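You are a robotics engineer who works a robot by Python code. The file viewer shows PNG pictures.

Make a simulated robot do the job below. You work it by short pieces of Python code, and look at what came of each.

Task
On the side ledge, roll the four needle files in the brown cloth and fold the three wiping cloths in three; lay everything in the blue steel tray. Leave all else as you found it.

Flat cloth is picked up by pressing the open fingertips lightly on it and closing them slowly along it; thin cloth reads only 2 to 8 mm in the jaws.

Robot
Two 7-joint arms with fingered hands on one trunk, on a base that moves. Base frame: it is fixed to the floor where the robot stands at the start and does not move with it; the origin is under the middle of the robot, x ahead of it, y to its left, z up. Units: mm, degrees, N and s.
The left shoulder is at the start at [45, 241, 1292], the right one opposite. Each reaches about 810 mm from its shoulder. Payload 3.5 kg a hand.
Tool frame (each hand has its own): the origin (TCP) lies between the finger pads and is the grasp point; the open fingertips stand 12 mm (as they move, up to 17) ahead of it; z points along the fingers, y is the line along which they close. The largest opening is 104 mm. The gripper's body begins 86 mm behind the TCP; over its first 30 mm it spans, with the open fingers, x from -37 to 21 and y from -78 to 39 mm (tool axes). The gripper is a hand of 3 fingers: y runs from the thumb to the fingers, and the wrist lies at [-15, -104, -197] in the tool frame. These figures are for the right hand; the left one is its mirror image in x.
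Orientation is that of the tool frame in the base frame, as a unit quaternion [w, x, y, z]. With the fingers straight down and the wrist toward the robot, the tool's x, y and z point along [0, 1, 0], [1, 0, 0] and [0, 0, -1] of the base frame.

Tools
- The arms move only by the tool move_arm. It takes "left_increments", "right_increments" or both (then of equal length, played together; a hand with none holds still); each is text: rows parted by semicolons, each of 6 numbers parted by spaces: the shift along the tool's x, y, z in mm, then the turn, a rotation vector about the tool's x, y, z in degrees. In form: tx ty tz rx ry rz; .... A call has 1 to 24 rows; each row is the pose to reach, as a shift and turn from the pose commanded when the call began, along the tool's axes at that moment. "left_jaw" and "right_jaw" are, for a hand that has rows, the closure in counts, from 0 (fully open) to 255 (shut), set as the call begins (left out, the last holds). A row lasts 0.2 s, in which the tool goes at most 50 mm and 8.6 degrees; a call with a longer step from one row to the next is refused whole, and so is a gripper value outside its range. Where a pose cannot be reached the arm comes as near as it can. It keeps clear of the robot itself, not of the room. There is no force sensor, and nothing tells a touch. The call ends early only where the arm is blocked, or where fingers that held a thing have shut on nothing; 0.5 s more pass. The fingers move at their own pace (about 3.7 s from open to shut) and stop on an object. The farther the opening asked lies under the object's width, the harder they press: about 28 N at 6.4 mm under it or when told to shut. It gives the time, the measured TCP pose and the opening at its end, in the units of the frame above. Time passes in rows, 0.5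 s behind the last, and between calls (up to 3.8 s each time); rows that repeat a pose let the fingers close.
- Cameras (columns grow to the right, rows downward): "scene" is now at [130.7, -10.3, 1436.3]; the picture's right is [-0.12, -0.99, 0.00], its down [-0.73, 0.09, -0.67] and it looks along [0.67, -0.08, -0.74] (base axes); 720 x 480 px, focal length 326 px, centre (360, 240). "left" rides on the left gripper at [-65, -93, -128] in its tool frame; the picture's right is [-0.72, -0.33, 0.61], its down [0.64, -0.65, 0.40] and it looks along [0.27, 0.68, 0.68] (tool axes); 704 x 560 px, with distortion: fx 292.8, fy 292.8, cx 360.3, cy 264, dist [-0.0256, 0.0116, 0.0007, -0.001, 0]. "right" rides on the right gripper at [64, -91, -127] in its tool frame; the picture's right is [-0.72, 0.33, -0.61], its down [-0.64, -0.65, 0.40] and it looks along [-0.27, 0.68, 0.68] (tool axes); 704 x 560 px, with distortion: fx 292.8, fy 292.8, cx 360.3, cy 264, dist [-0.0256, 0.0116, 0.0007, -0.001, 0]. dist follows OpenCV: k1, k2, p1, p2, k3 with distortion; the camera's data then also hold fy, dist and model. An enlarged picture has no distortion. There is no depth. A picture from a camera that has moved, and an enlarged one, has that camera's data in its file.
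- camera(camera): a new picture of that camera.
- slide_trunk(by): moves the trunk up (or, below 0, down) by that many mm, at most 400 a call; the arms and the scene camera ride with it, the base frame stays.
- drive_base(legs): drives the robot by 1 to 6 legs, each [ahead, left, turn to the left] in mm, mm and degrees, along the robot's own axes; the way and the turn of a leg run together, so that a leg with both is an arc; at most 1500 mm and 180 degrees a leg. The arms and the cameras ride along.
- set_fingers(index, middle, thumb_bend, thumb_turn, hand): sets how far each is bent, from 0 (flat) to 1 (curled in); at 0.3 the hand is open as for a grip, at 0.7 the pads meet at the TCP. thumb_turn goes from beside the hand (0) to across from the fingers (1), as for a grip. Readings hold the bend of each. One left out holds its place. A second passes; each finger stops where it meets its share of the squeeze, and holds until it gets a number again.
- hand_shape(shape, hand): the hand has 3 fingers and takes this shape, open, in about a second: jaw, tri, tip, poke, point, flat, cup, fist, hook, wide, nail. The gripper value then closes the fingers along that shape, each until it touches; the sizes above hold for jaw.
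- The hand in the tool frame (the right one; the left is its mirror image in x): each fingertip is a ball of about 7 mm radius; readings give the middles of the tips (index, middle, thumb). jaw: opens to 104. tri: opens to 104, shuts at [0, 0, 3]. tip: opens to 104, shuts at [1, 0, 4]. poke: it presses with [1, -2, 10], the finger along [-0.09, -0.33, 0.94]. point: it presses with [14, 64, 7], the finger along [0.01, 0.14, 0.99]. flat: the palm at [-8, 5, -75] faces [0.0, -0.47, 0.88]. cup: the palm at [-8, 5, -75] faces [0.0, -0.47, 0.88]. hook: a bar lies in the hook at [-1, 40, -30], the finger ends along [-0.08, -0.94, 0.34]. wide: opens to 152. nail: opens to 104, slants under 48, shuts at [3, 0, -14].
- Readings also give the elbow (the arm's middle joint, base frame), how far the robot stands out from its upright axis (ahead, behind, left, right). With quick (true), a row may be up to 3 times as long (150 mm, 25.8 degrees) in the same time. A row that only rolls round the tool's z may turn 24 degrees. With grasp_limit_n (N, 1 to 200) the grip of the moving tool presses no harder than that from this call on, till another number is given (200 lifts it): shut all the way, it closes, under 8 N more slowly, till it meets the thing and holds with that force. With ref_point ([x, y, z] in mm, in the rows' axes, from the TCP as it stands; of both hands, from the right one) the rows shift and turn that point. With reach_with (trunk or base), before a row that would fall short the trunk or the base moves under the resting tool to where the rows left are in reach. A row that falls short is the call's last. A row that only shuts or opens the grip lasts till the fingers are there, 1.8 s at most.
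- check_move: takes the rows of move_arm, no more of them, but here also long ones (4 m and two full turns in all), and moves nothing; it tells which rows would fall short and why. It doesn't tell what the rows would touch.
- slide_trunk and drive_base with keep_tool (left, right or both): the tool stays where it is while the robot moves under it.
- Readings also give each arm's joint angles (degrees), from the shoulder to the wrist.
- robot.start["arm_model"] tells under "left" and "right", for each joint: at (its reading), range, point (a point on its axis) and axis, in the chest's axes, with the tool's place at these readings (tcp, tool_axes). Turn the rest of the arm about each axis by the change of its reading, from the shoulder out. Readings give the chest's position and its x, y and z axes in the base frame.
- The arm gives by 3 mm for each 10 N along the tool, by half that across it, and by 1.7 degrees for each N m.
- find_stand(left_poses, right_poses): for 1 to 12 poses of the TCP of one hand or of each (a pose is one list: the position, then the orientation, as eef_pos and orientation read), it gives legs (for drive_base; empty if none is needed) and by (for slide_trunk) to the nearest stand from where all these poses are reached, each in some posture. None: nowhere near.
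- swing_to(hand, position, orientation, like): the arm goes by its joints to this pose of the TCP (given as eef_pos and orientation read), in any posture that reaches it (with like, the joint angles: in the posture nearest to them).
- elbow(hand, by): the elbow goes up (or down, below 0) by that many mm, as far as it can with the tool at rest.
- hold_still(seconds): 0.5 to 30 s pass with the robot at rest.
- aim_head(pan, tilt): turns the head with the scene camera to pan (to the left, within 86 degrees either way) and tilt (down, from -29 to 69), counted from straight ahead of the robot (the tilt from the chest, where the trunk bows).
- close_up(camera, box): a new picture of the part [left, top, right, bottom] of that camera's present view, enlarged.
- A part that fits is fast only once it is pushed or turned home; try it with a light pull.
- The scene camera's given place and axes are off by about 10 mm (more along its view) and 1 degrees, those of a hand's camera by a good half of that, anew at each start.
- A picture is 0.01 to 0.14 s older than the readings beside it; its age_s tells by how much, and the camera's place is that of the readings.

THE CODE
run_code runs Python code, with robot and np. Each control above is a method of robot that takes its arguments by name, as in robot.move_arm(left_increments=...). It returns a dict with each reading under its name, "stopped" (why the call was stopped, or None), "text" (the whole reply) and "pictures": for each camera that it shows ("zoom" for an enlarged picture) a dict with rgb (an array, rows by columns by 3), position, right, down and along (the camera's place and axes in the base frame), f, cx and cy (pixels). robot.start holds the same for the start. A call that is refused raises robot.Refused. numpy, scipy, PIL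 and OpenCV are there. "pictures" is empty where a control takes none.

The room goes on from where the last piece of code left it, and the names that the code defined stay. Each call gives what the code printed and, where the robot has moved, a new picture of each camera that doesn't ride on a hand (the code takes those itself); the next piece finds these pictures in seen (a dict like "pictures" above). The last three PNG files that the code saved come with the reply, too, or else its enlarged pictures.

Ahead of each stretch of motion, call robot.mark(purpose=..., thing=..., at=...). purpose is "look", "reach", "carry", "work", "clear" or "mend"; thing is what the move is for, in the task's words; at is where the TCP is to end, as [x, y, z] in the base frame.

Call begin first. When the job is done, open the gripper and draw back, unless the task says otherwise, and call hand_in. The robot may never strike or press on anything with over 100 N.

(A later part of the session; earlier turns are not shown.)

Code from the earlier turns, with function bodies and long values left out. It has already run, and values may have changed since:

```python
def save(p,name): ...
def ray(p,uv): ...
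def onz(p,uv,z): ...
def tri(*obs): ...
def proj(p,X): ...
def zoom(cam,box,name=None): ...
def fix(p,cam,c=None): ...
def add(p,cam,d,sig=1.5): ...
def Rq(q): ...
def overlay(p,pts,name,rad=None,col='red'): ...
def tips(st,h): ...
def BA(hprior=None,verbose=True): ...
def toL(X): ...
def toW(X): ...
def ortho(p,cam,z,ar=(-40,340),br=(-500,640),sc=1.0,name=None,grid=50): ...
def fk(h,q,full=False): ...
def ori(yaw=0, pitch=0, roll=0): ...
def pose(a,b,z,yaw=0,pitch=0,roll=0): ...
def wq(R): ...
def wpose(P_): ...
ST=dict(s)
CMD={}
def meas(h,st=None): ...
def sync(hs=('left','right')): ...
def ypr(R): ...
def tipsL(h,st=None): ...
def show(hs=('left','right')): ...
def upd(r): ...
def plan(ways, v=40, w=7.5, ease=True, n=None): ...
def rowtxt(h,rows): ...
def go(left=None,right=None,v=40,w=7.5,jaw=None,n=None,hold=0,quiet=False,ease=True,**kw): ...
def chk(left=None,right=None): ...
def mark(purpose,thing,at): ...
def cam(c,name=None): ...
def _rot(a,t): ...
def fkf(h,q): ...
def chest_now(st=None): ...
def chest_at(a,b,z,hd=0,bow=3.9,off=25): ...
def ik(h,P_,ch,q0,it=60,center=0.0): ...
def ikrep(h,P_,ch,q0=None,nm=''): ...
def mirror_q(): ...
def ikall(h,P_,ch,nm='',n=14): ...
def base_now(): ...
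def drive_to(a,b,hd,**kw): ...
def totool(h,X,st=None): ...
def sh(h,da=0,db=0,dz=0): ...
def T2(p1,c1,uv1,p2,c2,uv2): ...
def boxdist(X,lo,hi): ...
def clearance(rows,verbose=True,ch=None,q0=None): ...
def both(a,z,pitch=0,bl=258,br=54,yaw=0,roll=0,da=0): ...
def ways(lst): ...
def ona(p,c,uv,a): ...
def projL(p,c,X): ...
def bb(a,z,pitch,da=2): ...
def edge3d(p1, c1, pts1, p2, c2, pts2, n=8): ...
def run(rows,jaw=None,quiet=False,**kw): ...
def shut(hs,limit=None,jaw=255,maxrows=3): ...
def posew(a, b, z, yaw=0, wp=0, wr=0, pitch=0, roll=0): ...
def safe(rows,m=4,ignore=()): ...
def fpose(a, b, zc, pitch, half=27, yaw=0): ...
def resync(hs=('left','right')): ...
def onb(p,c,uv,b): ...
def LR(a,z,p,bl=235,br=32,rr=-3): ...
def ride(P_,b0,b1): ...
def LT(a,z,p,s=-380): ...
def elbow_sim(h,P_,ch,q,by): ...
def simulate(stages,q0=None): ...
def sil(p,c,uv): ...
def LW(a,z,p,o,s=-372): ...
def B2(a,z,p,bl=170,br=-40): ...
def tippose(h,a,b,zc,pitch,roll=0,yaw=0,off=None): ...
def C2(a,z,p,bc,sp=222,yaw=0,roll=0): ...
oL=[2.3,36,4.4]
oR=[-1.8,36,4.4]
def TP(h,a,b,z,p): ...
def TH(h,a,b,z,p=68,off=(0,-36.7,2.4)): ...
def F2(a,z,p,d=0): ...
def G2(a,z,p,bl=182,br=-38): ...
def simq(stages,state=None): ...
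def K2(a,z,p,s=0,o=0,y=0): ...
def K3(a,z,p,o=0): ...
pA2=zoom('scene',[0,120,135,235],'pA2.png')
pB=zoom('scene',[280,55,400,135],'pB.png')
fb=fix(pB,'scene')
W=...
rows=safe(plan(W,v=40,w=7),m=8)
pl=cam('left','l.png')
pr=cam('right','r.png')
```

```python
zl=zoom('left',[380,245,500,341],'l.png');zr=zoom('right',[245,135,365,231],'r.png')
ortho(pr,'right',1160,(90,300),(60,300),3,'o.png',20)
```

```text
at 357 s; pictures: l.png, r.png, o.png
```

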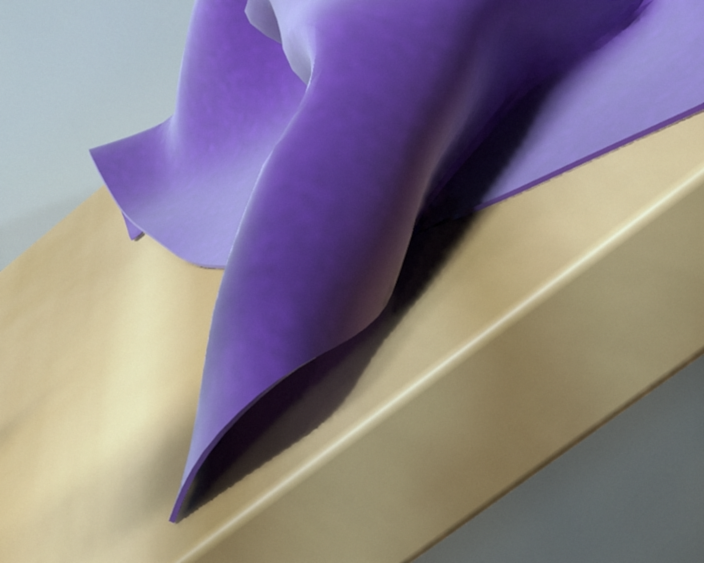

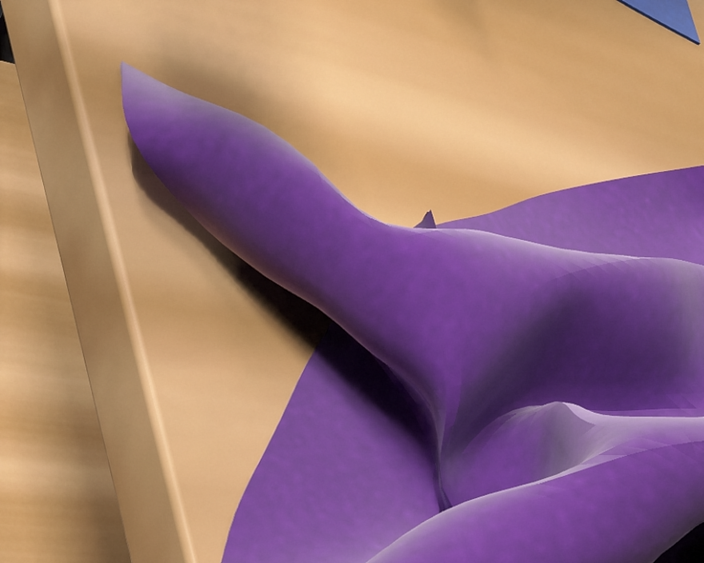

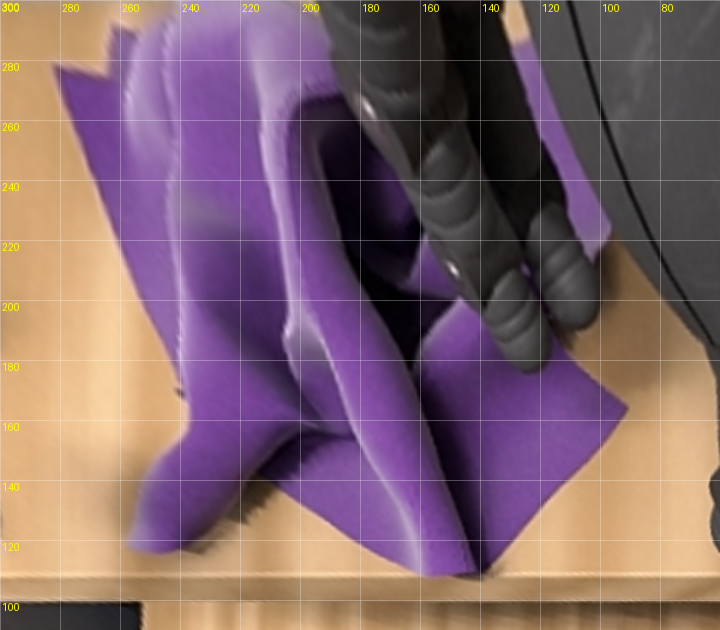

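```python
def TP(h,a,b,z,p,y=0): return tippose(h,a,b,z,p,0,y,off=oL if h=='left' else oR)
mark('reach','purple wiping cloth, two front corners',[125,175,1165])
W={'left':[TP('left',138,245,1198,40),TP('left',140,244,1178,40),TP('left',140,244,1165,40)],
   'right':[TP('right',166,119,1195,-2,48),TP('right',169,122,1178,-2,48),TP('right',169,122,1165,-2,48)]}
rows=safe(plan(W,v=[18,12,7],w=5),m=0);run(rows)
print(tipsL('left'),tipsL('right'))
zl=zoom('left',[260,200,480,400],'l.png');zr=zoom('right',[250,200,470,400],'r.png');ps=zoom('scene',[245,50,405,157],'s.png')
```

```text
left ikerr 0.0 {'shelf': (17, 'knuckle', 6)} q [ 71.  23. -70. 104.  -3. -79.  73.] elbow [-193.  513. 1170.] j6min -86 j4max 112
right ikerr 0.0 {'shelf': (31, 'knuckle', 6)} q [ 96.   8. -63.  38.  82. -75. -22.] elbow [-164.  -79. 1298.] j6min -78 j4max 52
left tcp [ 109.1  242.2 1146.3] ypr [ 0.3 40.1 -0.3] err [-0.5  0.5  1.1] w 56.6 elbow [-192.4  513.5 1172. ] q [70.8, 22.9, -70.6, 103.8, -2.9, -79.4, 73.0]
right tcp [ 144.3   97.  1173.3] ypr [47.9 -1.6 -0.4] err [0.7 0.4 2.6] w 57.4 elbow [-164.   -79.7 1298. ] q [95.7, 8.5, -62.4, 38.1, 80.9, -74.7, -21.7]
[[ 140.1  236.4 1167.3]
 [ 139.8  253.9 1166.1]
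 [  83.5  241.9 1120.8]] [[ 164.5  128.  1168.3]
 [ 175.5  116.2 1168.5]
 [ 120.    68.8 1171.7]]
at 359 s; pictures: scene, l.png, r.png, s.png
```

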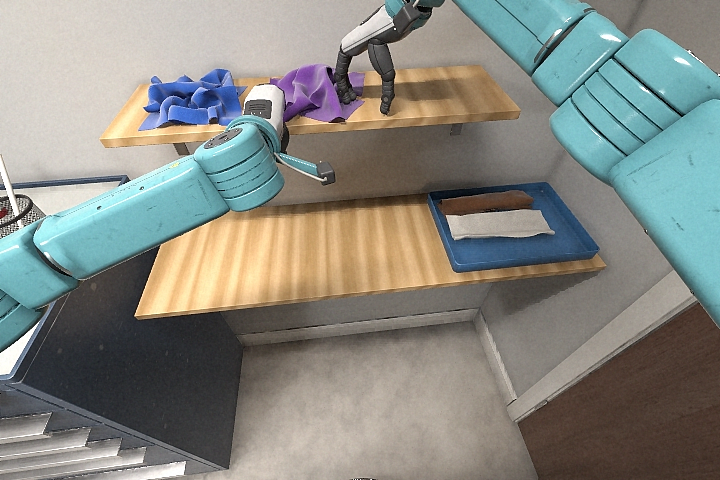

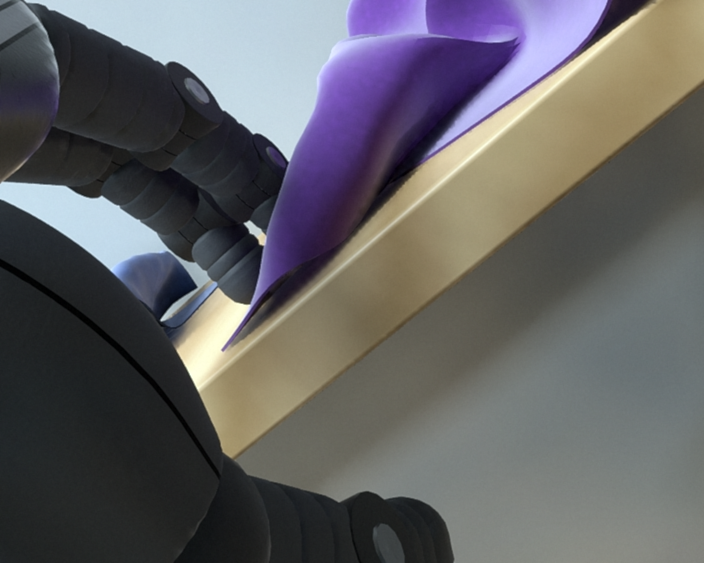

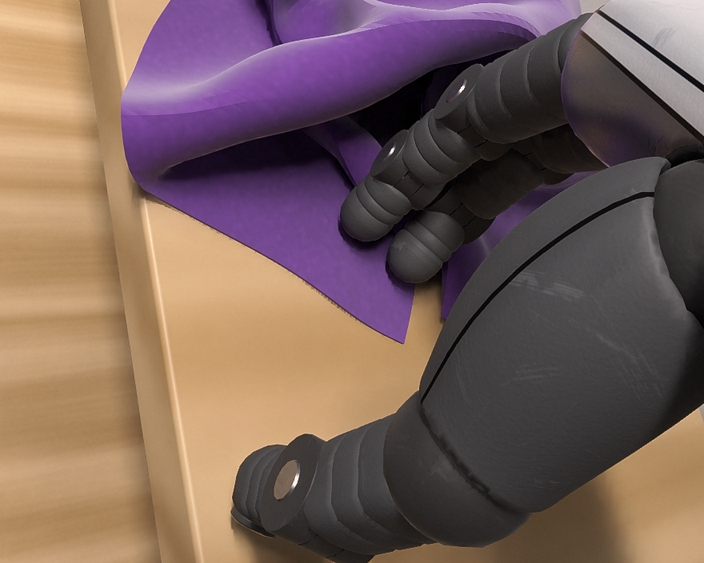

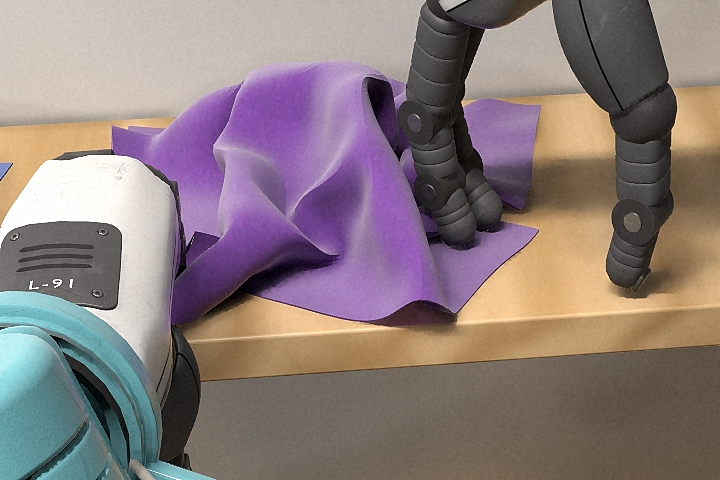

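```python
pr=cam('right','r0.png');zr=zoom('right',[190,60,340,180],'r.png')
print(T2(zl,'left',(224,351),zr,'right',(100,100)))
print(toL(onz(fix(zl,'left'),(224,351),1161)))
```

```text
(array([  70.7,  240.5, 1174.5]), np.float64(9.411979007422964))
[ 113.  257. 1161.]
at 359 s; pictures: r0.png, r.png
```

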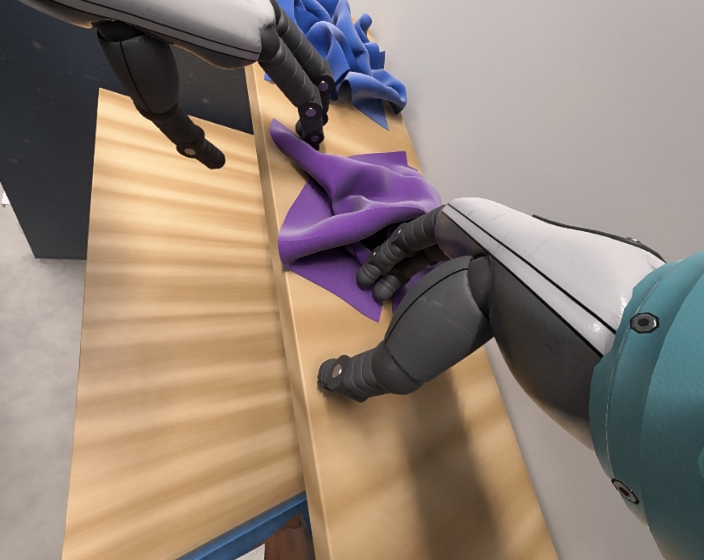

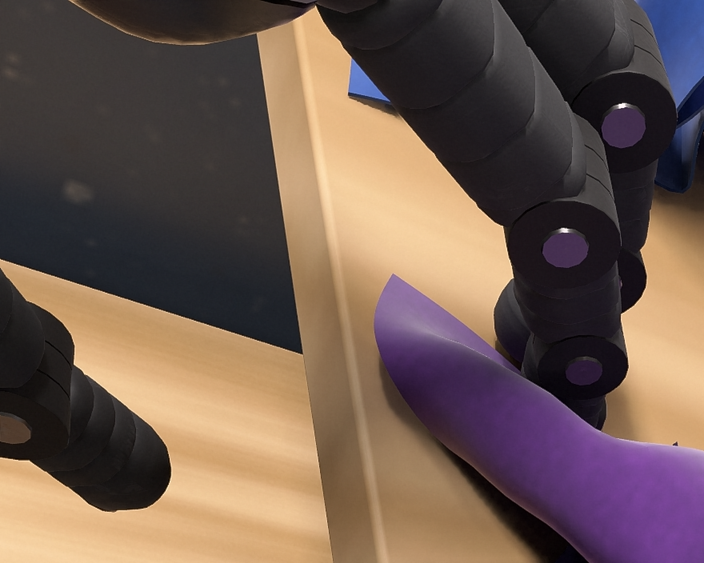

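```python
W={'left':[TP('left',139,244,1165.2,41),TP('left',131,244,1165.2,45),TP('left',121,244,1165.2,50),TP('left',112,244,1165.2,55)],
   'right':[TP('right',166,119,1166.2,-2,46),TP('right',151,100,1166.2,-1,30),TP('right',133,76,1166.0,22,12),TP('right',112,56,1165.8,55,0)]}
rows=safe(plan(W,v=[6,10,10,10],w=6),m=0);print(len(rows['left']));run(rows)
print(tipsL('left'),tipsL('right'))
zl=zoom('left',[260,200,480,400],'l.png');zr=zoom('right',[250,200,470,400],'r.png');ps=zoom('scene',[245,50,405,157],'s.png')
```

```text
left ikerr 0.0 {'shelf': (16, 'knuckle', 2)} q [ 64.  25. -77. 109. -26. -79.  83.] elbow [-212.  525. 1142.] j6min -79 j4max 109
right ikerr 0.0 {'shelf': (23, 'knuckle', 11)} q [ 63.  36. -75. 114. -25. -73.  85.] elbow [-241. -215. 1151.] j6min -75 j4max 115
16
left tcp [  87.4  242.7 1139.7] ypr [ 0.3 55.2 -0.3] err [-0.3  1.   1.5] w 58.0 elbow [-210.6  525.7 1141. ] q [64.6, 25.4, -77.0, 109.2, -26.3, -79.2, 82.6]
right tcp [  86.7   58.8 1140. ] ypr [-0.1 55.1  0.3] err [-1.1  1.   1.2] w 58.2 elbow [-240.  -215.8 1149. ] q [63.4, 36.3, -75.1, 114.5, -24.6, -73.0, 84.5]
[[ 111.8  236.8 1166.2]
 [ 111.9  254.3 1166.8]
 [  68.9  243.2 1107.9]] [[ 110.8   64.6 1167.8]
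 [ 110.8   47.9 1167.9]
 [  67.5   58.  1108. ]]
at 362 s; pictures: scene, l.png, r.png, s.png
```

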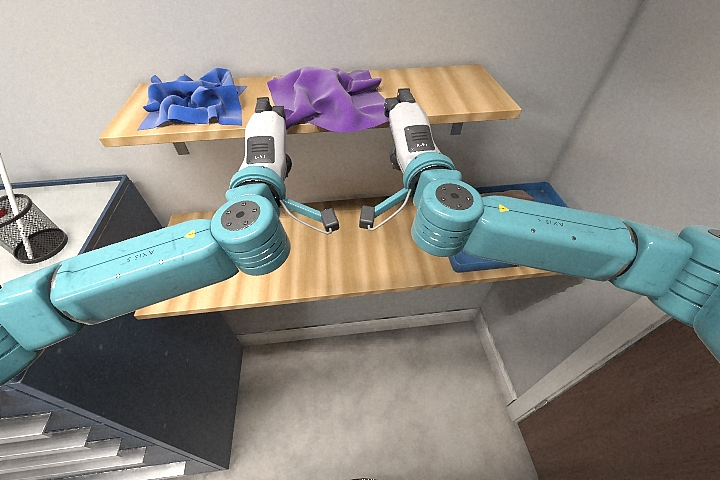

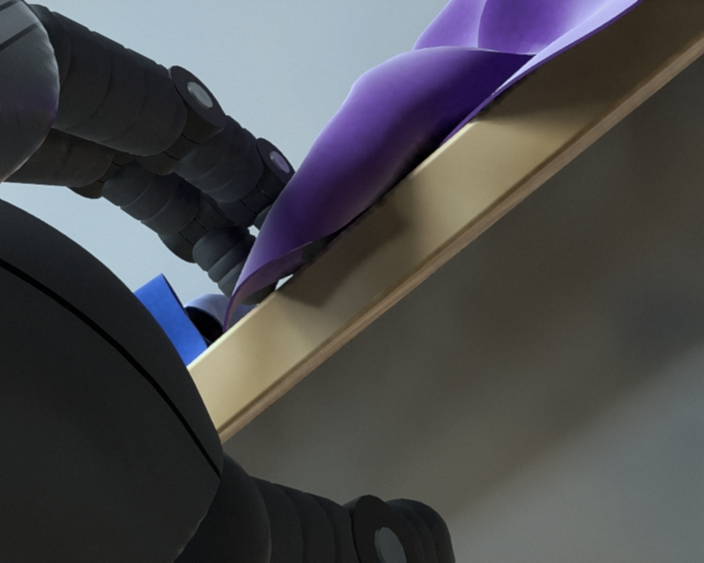

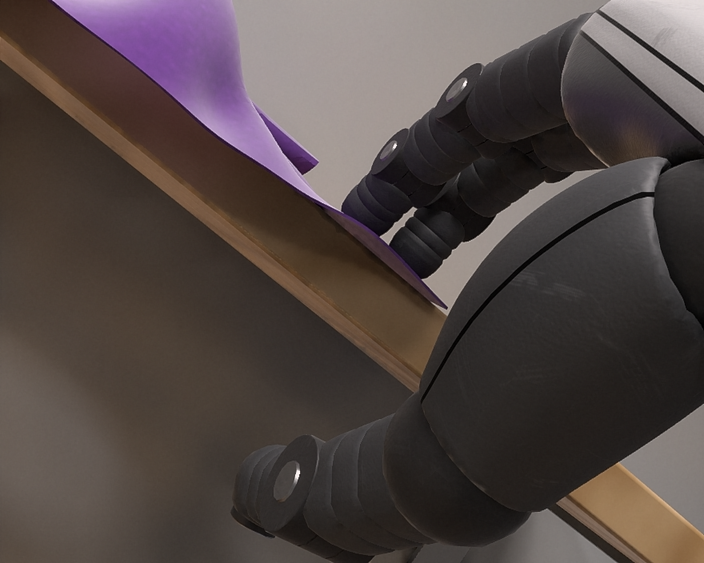

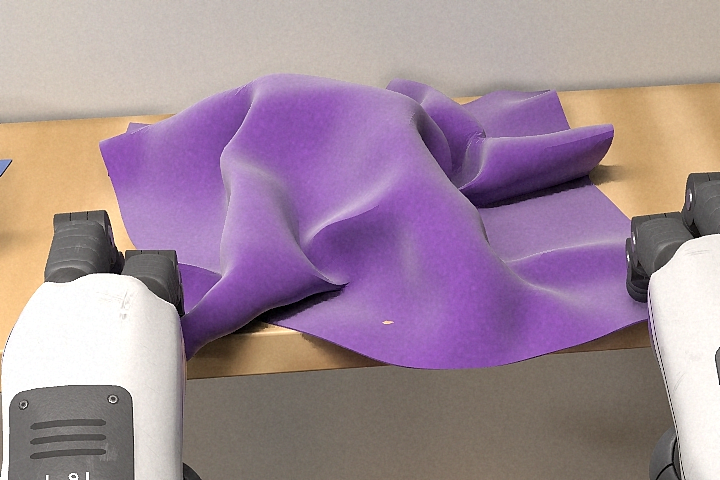

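```python
pr=cam('right','r0.png');zl=zoom('left',[300,250,400,330],'l.png')
print(projL(pr,'right',np.array([[85,250,1160.]])) if 1 else '')
```

```text
[[79.8 38.6]]
at 362 s; pictures: r0.png, l.png
```

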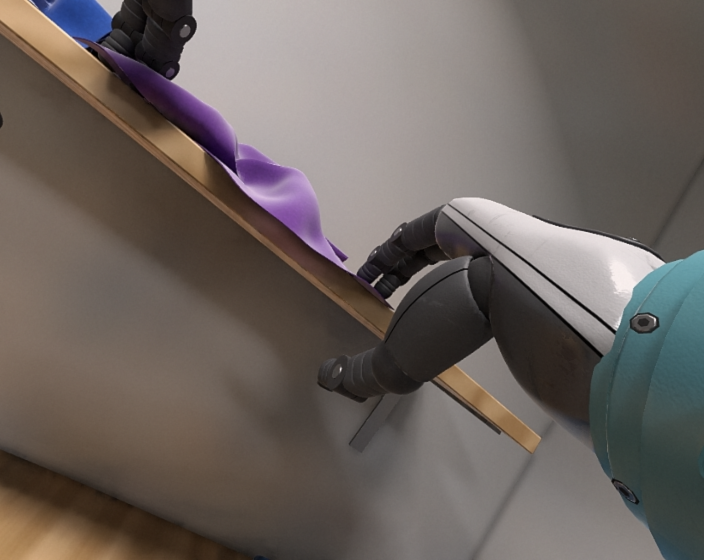

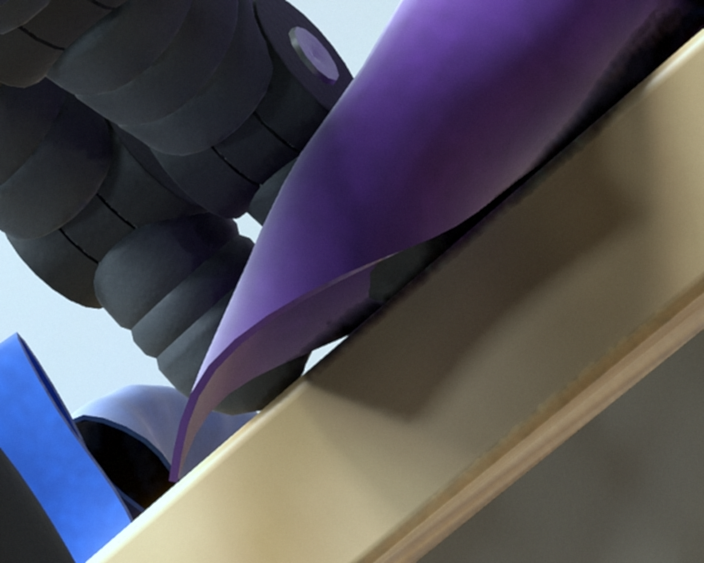

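```python
zr=zoom('right',[55,15,175,111],'r.png')
```

```text
at 362 s; pictures: r.png
```

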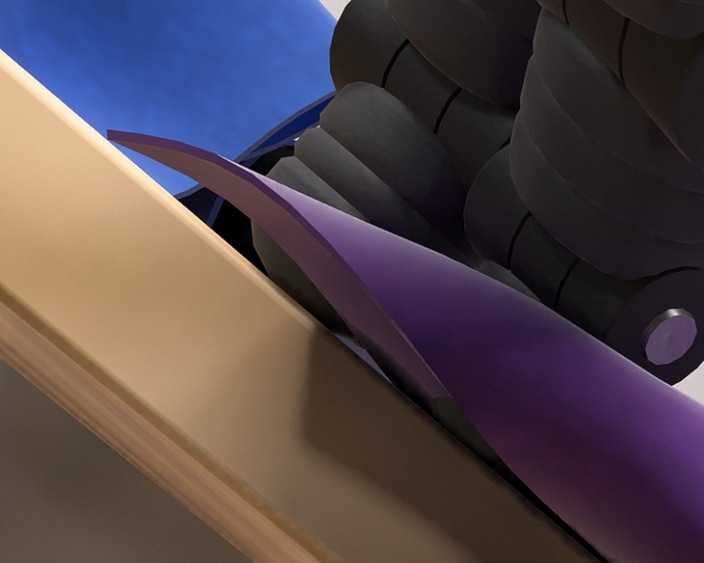

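```python
print(T2(zl,'left',(173,482),zr,'right',(107,132)))
print(edge3d(zl,'left',[(183,430),(205,375),(260,320),(330,282),(400,252),(460,225)],zr,'right',[(107,132),(180,146),(250,170),(320,232),(400,330),(450,400),(520,480),(600,555)]).round(1))
for z in (1159,1161,1163): print(z,ona(pr,'right',(393,309),85).round(0),ona(pr,'right',(393,309),90).round(0))
```

```text
(array([  93. ,  257.9, 1159. ]), np.float64(0.43257589225059395))
[[  86.5  250.9 1160.4    0. ]
 [  80.6  243.7 1161.6    0. ]
 [  58.3  227.6 1158.5    0. ]
 [  35.4  213.3 1153.9    0. ]
 [  21.   204.3 1150.8    0. ]
 [ 153.5  243.4 1167.     0.1]]
1159 [  85.   45. 1159.] [  90.   43. 1160.]
1161 [  85.   45. 1159.] [  90.   43. 1160.]
1163 [  85.   45. 1159.] [  90.   43. 1160.]
at 362 s; pictures: none, as the robot has not moved
```

```python
rows=plan({'left':[pose(88,240,1146,-3,55),pose(97,235,1165,-15,55)],'right':[pose(90,58.5,1145,0,55),pose(99,59,1165,0,55)]},v=[6,6],w=9,n=10,ease=False)
for h in rows: rows[h]=rows[h]+[rows[h][-1]]*2
run(rows,jaw={'left':255,'right':255},grasp_limit_n=20)
print(ST['left_fingertips'],ST['right_fingertips'])
zl=zoom('left',[280,220,480,400],'l.png');zr=zoom('right',[250,220,450,400],'r.png');ps=zoom('scene',[245,50,405,157],'s.png')
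```

```text
left tcp [  97.1  235.4 1164.8] ypr [-14.8  55.    0. ] err [ 0.1  0.4 -0.2] w 36.4 elbow [-217.   565.2 1169. ] q [68.9, 33.7, -75.7, 110.8, -18.1, -58.8, 83.3]
right tcp [  98.9   59.5 1166.5] ypr [ 0.  55.  -0.1] err [-0.1  0.5  1.5] w 0.0 elbow [-229.5 -212.  1165. ] q [67.1, 35.4, -73.8, 113.3, -20.0, -72.8, 82.1]
[[-6.3, 45.6, 3.8], [11.6, 34.5, 3.5], [-0.8, -10.5, 2.8]] [[7.2, 3.7, 5.5], [-11.8, 4.0, 5.7], [-0.9, -7.9, 4.5]]
at 366 s; pictures: scene, l.png, r.png, s.png
```

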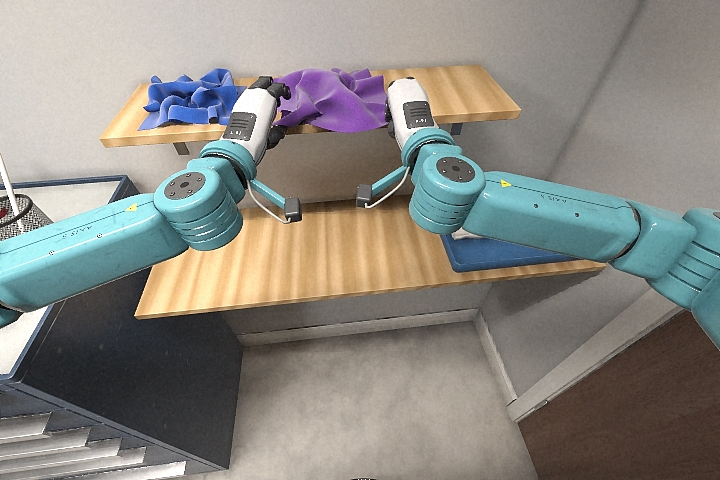

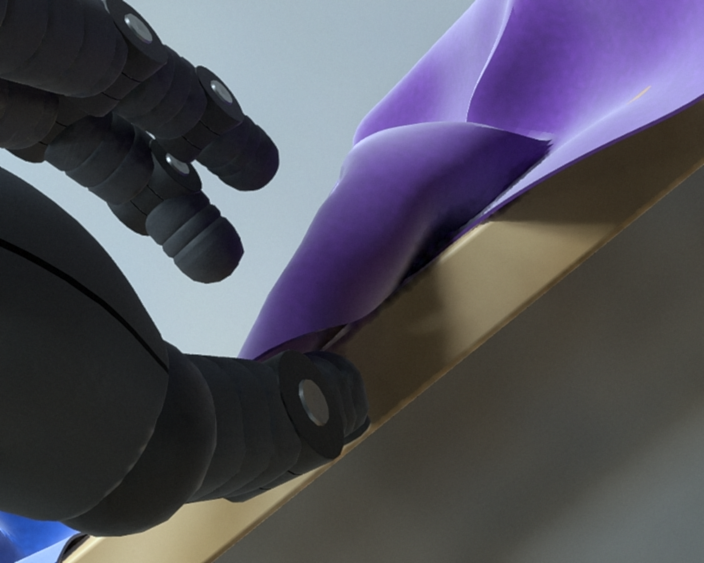

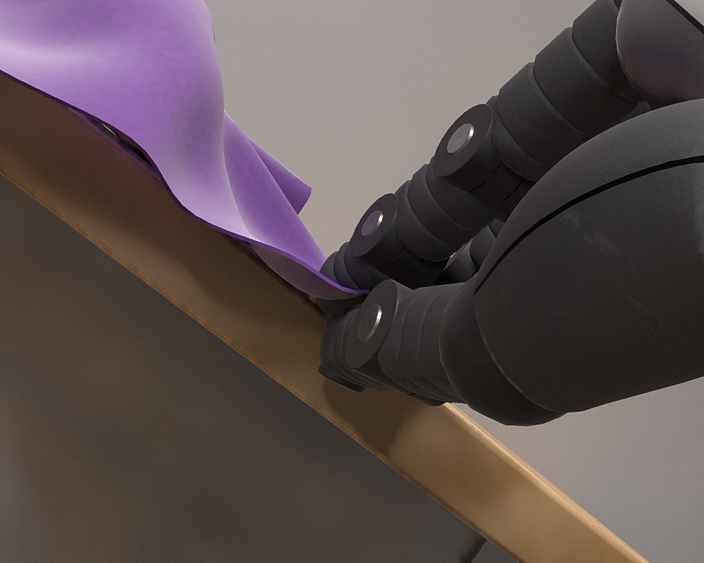

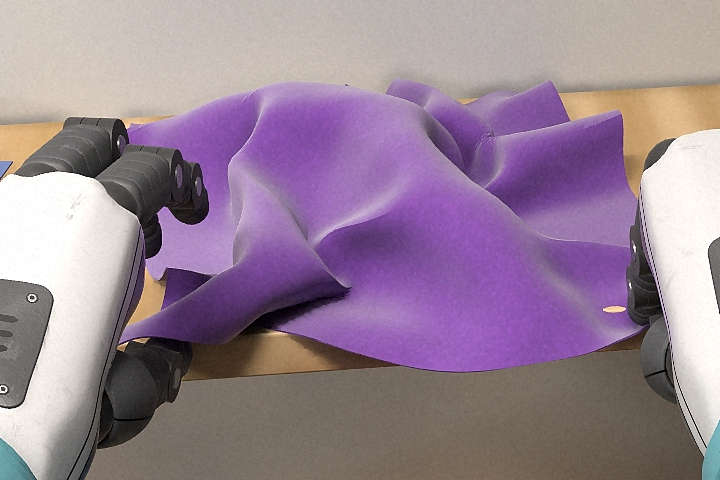

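```python
print(ST['left_bend'])
run({'left':[CMD['left']]*8},jaw={'left':255},grasp_limit_n=20)
print(ST['left_fingertips'],ST['left_bend'],ST['right_fingertips'])
zl=zoom('left',[280,220,480,400],'l.png');ps=zoom('scene',[245,50,405,157],'s.png')
```

```text
[0.4, 0.49, 0.69, 1.0]
left tcp [  96.3  235.1 1167.2] ypr [-15.   55.2   0.1] err [-0.7  0.1  2.2] w 0.0 elbow [-217.   565.2 1170. ] q [69.0, 33.7, -75.7, 110.9, -18.1, -58.9, 83.2]
[[-4.5, 7.8, 5.6], [13.4, 3.3, 3.5], [1.1, -3.1, 3.6]] [0.67, 0.71, 0.7, 1.0] [[6.2, 0.3, 2.8], [-12.2, 2.8, 6.3], [-2.5, -6.1, 3.0]]
at 369 s; pictures: scene, l.png, s.png
```

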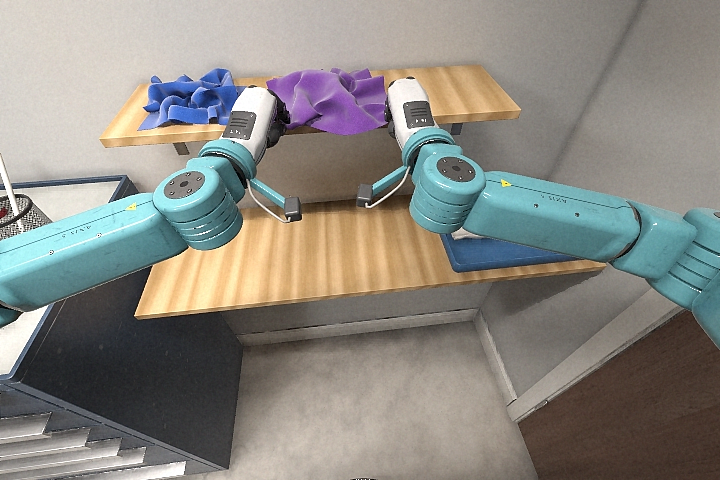

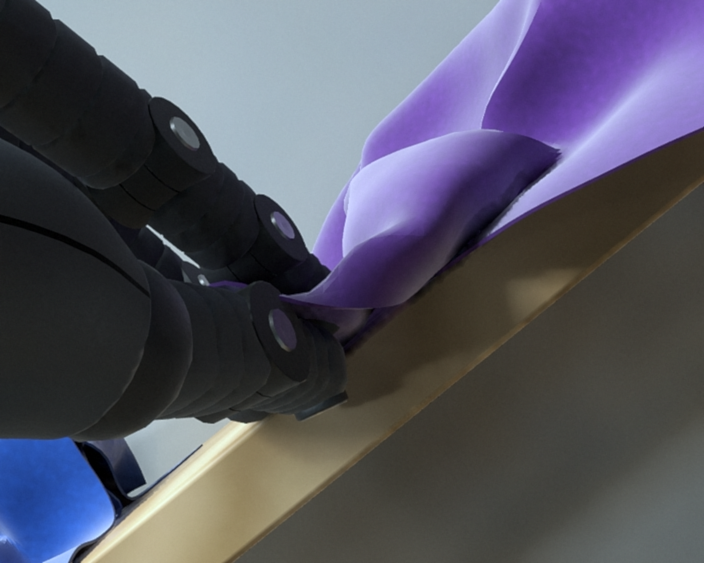

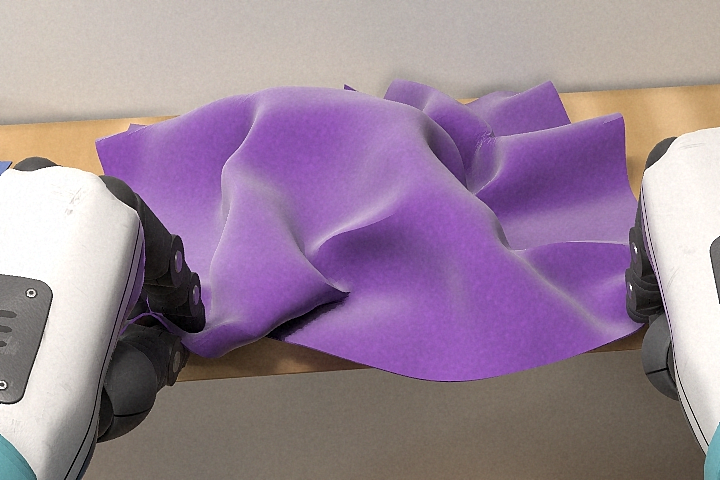

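```python
mark('carry','purple wiping cloth, from the shelf to the side ledge',[30,135,1260])
W={'left':[pose(96,235,1170,-15,55),pose(85,237,1198,-10,50),pose(38,238,1235,0,42)],
   'right':[pose(98,59,1170,0,55),pose(86,53,1198,0,50),pose(38,42,1235,0,42)]}
rows=safe(plan(W,v=[3,14,22],w=6,ease=True),m=5);run(rows)
print(ST['left_fingertips'],ST['right_fingertips'])
pl=cam('left','l.png');pr=cam('right','r.png');ps=zoom('scene',[235,35,455,182],'s.png')
```

```text
left ikerr 0.0 {'shelf': (41, 'knuckle', 0)} q [ 81.  24. -70. 120.   6. -98.  72.] elbow [-180.  519. 1223.] j6min -98 j4max 120
right ikerr 0.0 {'shelf': (41, 'knuckle', 0)} q [ 78.  40. -65. 128.  11. -89.  70.] elbow [-225. -232. 1220.] j6min -89 j4max 128
left tcp [  38.3  238.4 1234.9] ypr [ 0.1 42.  -0. ] err [ 0.3  0.4 -0.1] w 0.0 elbow [-179.   518.8 1224. ] q [81.6, 24.0, -69.9, 120.6, 6.2, -97.8, 72.5]
right tcp [  38.2   42.  1234.7] ypr [ 0.1 42.1  0.1] err [ 0.2  0.  -0.3] w 0.0 elbow [-225.  -233.6 1221. ] q [78.3, 39.9, -64.9, 127.9, 11.0, -88.5, 70.5]
[[-4.5, 7.8, 5.6], [11.9, 2.0, 4.2], [1.1, -3.1, 3.6]] [[4.6, 0.5, 3.2], [-9.9, 2.0, 6.0], [-1.7, -4.9, 2.8]]
at 372 s; pictures: scene, l.png, r.png, s.png
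```

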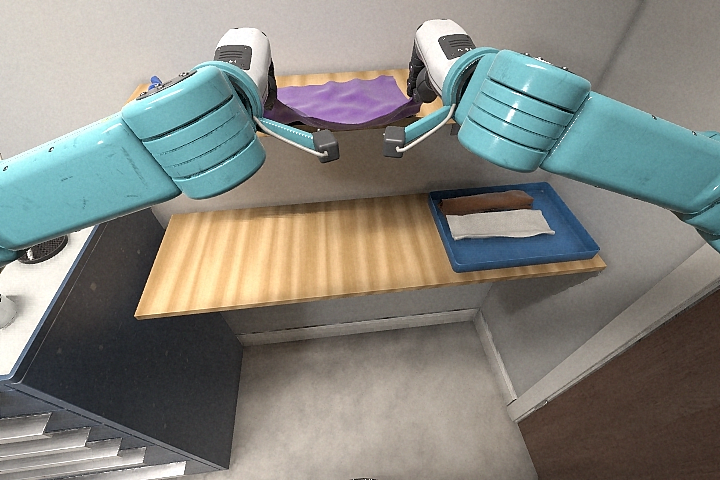

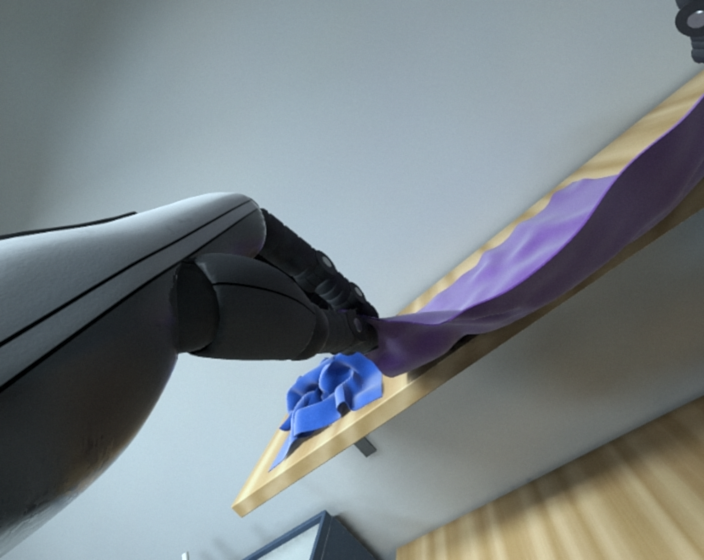

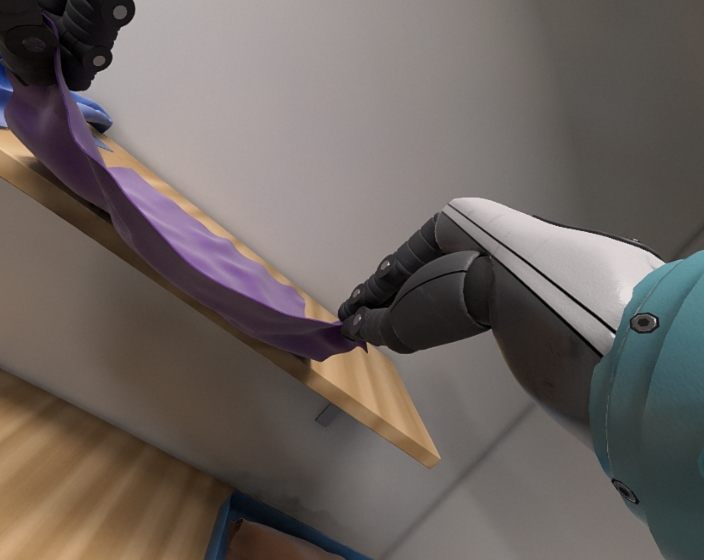

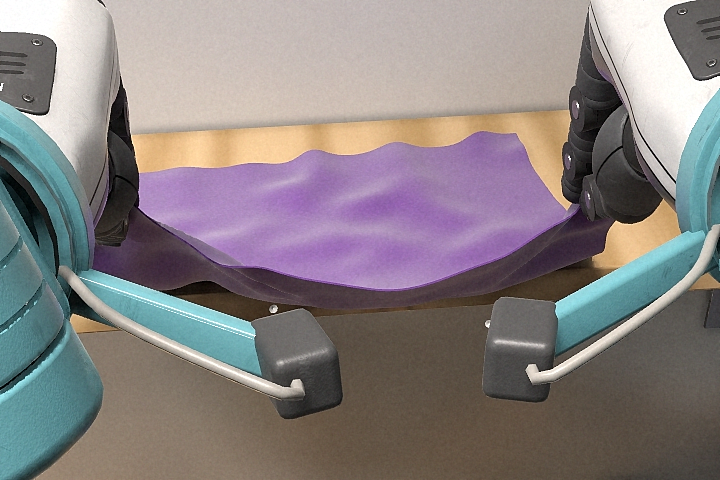

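```python
eS=[(138,208),(180,240),(225,264),(300,273),(380,289),(430,286),(490,261),(540,233),(570,214)]
E=edge3d(pr,'right',[(62,70),(85,140),(107,200),(135,250),(180,287),(240,322),(300,334)],ps,'scene',eS);print(E.round(0))
print(toL(onz(fix(ps,'scene'),(516,133),1160)),toL(onz(fix(pr,'right'),(130,168),1160)))
W=ways([C2(25,1300,52,145,204),C2(2,1335,56,160,206),C2(-12,1210,38,178,207),C2(-26,1100,22,180,207)])
rows=safe(plan(W,v=24,w=6))
mark('carry','purple wiping cloth, from the shelf to the side ledge',[-26,180,1100])
run(rows)
print(ST['left_fingertips'],ST['right_fingertips'])
ps=zoom('scene',[235,185,435,318],'s.png');pl=cam('left','l.png');pr=cam('right','r.png')
```

```text
[[ -79.  146. 1261.    0.]
 [ -26.  170. 1239.    0.]
 [  74.  199. 1190.    2.]
 [ -30.  139. 1228.    4.]
 [1407.  303.  505.    0.]
 [ 133.   86. 1145.    0.]
 [ 127.   38. 1172.    0.]]
[ 268.9   28.  1160. ] [ 254.2  281.6 1160. ]
left ikerr 0.0 {} q [  68.   34.  -70.  131.   16. -100.   76.] elbow [-218.  568. 1169.] j6min -105 j4max 135
right ikerr 0.0 {} q [ 68.  34. -70. 131.  16. -99.  76.] elbow [-224. -207. 1170.] j6min -102 j4max 135
left tcp [ -25.9  283.6 1099.8] ypr [-0.  22.3  0. ] err [ 0.1  0.1 -0.2] w 0.0 elbow [-218.5  568.  1169. ] q [68.4, 34.2, -70.6, 130.9, 15.5, -99.7, 76.2]
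right tcp [ -25.6   76.4 1099.5] ypr [-0.1 22.   0.1] err [ 0.4 -0.1 -0.5] w 0.0 elbow [-224.2 -207.1 1169. ] q [68.3, 34.2, -70.4, 130.5, 15.9, -98.6, 75.6]
[[-6.7, 7.3, 4.9], [12.4, 0.4, 4.0], [0.5, -2.4, 3.9]] [[6.7, 0.2, 4.3], [-7.0, 3.9, 6.2], [-0.4, -4.4, 2.5]]
at 377 s; pictures: scene, s.png, l.png, r.png
```

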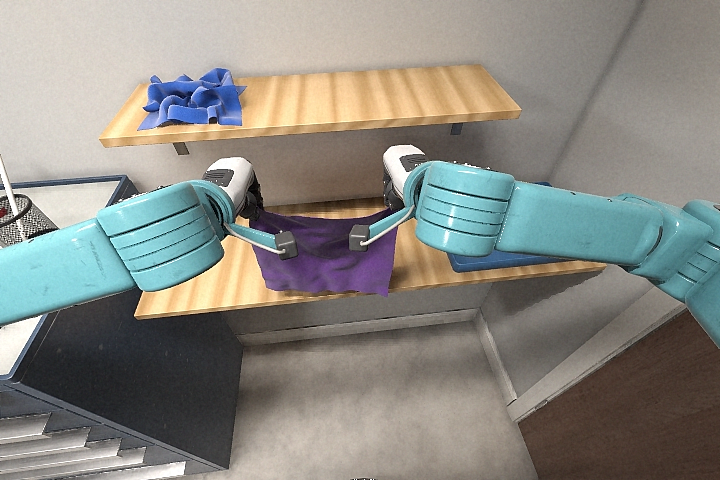

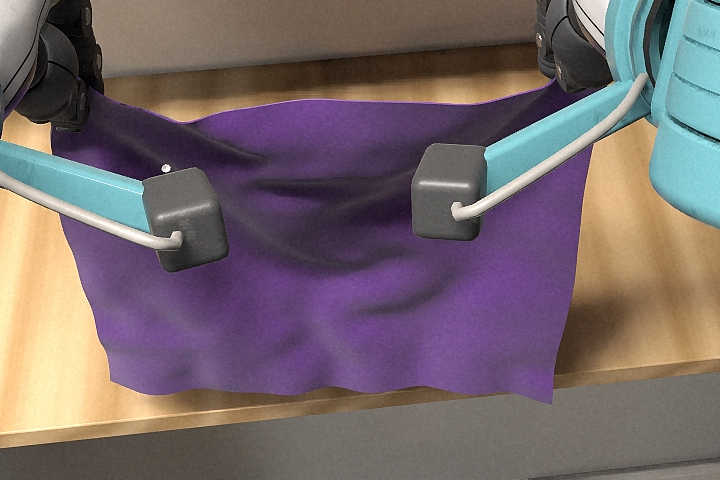

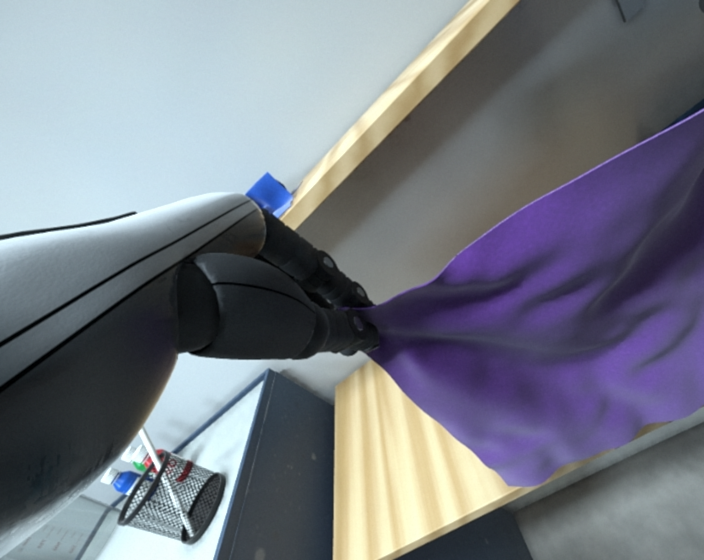

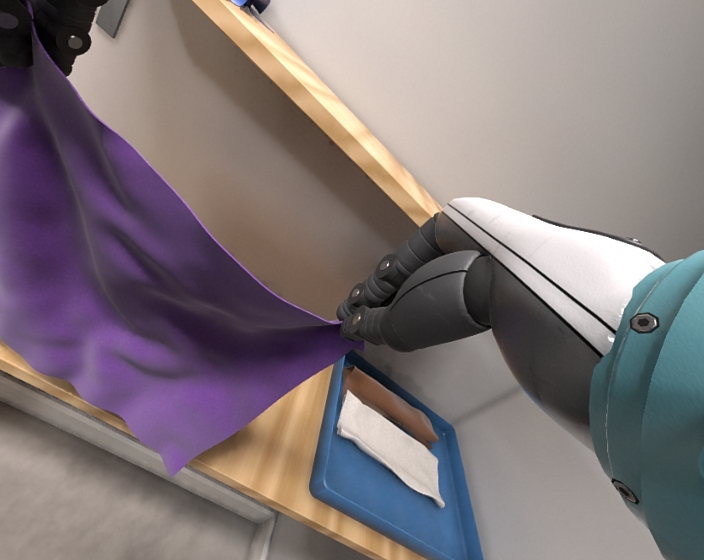

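```python
eS=[(88,88),(130,103),(180,122),(240,109),(310,99),(400,102),(480,103),(520,94),(555,82)]
E=edge3d(pr,'right',[(72,85),(100,124),(150,170),(200,226),(250,277),(300,311),(335,322)],ps,'scene',eS);print(E.round(1))
E2=edge3d(pl,'left',[(385,300),(432,281),(460,251),(520,211),(600,166),(700,111)],ps,'scene',eS);print(E2.round(1))
print(T2(pr,'right',(173,476),ps,'scene',(552,404)),T2(pl,'left',(507,485),ps,'scene',(111,380)))
zl=zoom('left',[310,270,430,380],'l.png');zr=zoom('right',[290,270,410,380],'r.png')
```

```text
[[ -72.3  221.8 1130.     0.1]
 [ -55.5  222.4 1114.1    0. ]
 [ -38.8  208.4 1100.3    0. ]
 [   7.   188.4 1058.6    0.1]
 [   8.5  141.5 1049.2    0.2]
 [ -16.9  104.3 1071.8    0. ]
 [ -37.    90.9 1096.2    0. ]]
[[ -56.6  249.6 1123.8    0. ]
 [ -68.6  229.5 1125.1    0. ]
 [ -68.5  216.3 1127.3    0. ]
 [ -49.4  190.2 1111.8    0.1]
 [ -42.2  156.4 1100.3    0.1]
 [ -12.    95.4 1068.2    0.2]]
(array([-22.4,  68.6, 819.2]), np.float64(0.3880190640510751)) (array([-35.2, 306.6, 911.6]), np.float64(0.502448228996329))
at 378 s; pictures: l.png, r.png
```

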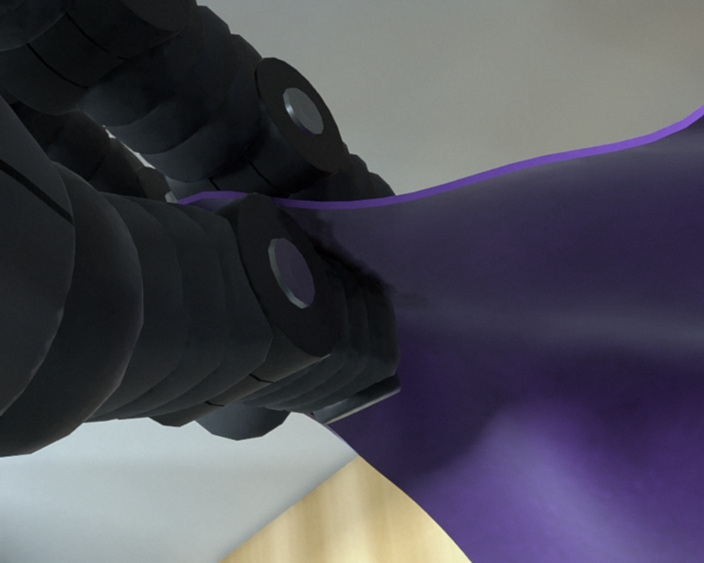

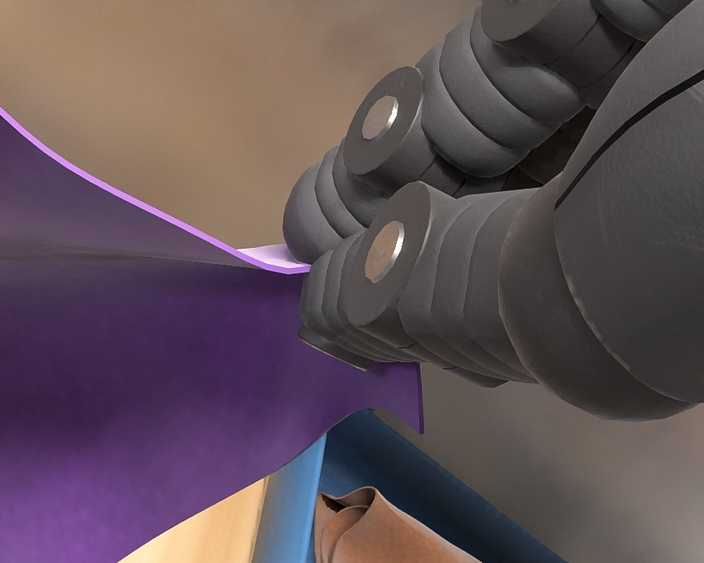

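```python
mark('work','purple wiping cloth: lay it flat on the side ledge',[175,180,885])
def C3(a,z,p,bc,sp,da=0,dz=0): return pose(a-da,bc+sp/2,z-dz,0,p),pose(a+da,bc-sp/2,z+dz,0,p)
W=ways([C3(-28,1020,18,180,211,0,4),C3(28,942,15,180,213,2,4),C3(108,896,15,180,213,4,2),C3(175,886,18,180,213,5,1)])
run(safe(plan(W,v=[28,26,22,16],w=6)))
print(ST['left_fingertips'],ST['right_fingertips'])
ps=zoom('scene',[235,195,435,328],'s.png');pl=cam('left');pr=cam('right','r.png');ortho(ps,'scene',822,(-80,240),(0,360),2.0,'o.png',20)
```

```text
left ikerr 0.0 {} q [ 63.  13. -79.  55.   8. -43.  73.] elbow [-203.  463. 1124.] j6min -98 j4max 130
right ikerr 0.0 {} q [ 64.  11. -78.  49.  10. -40.  70.] elbow [-203.  -88. 1128.] j6min -97 j4max 130
left tcp [169.5 287.2 884.5] ypr [ 0.1 18.  -0.2] err [-0.5  0.7 -0.5] w 0.0 elbow [-203.5  464.1 1123. ] q [62.4, 13.4, -78.2, 55.2, 8.2, -43.3, 72.9]
right tcp [180.   74.4 886.7] ypr [-0.  18.  -0.1] err [-0.   0.9 -0.3] w 0.0 elbow [-204.5  -86.3 1126. ] q [63.1, 10.3, -76.6, 49.2, 9.4, -40.1, 69.3]
[[-6.7, 7.3, 4.9], [12.4, 0.4, 4.0], [0.5, -2.4, 3.9]] [[7.2, -0.3, 2.4], [-7.2, 2.5, 5.0], [0.7, -4.9, 3.8]]
at 382 s; pictures: scene, s.png, r.png, o.png
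```

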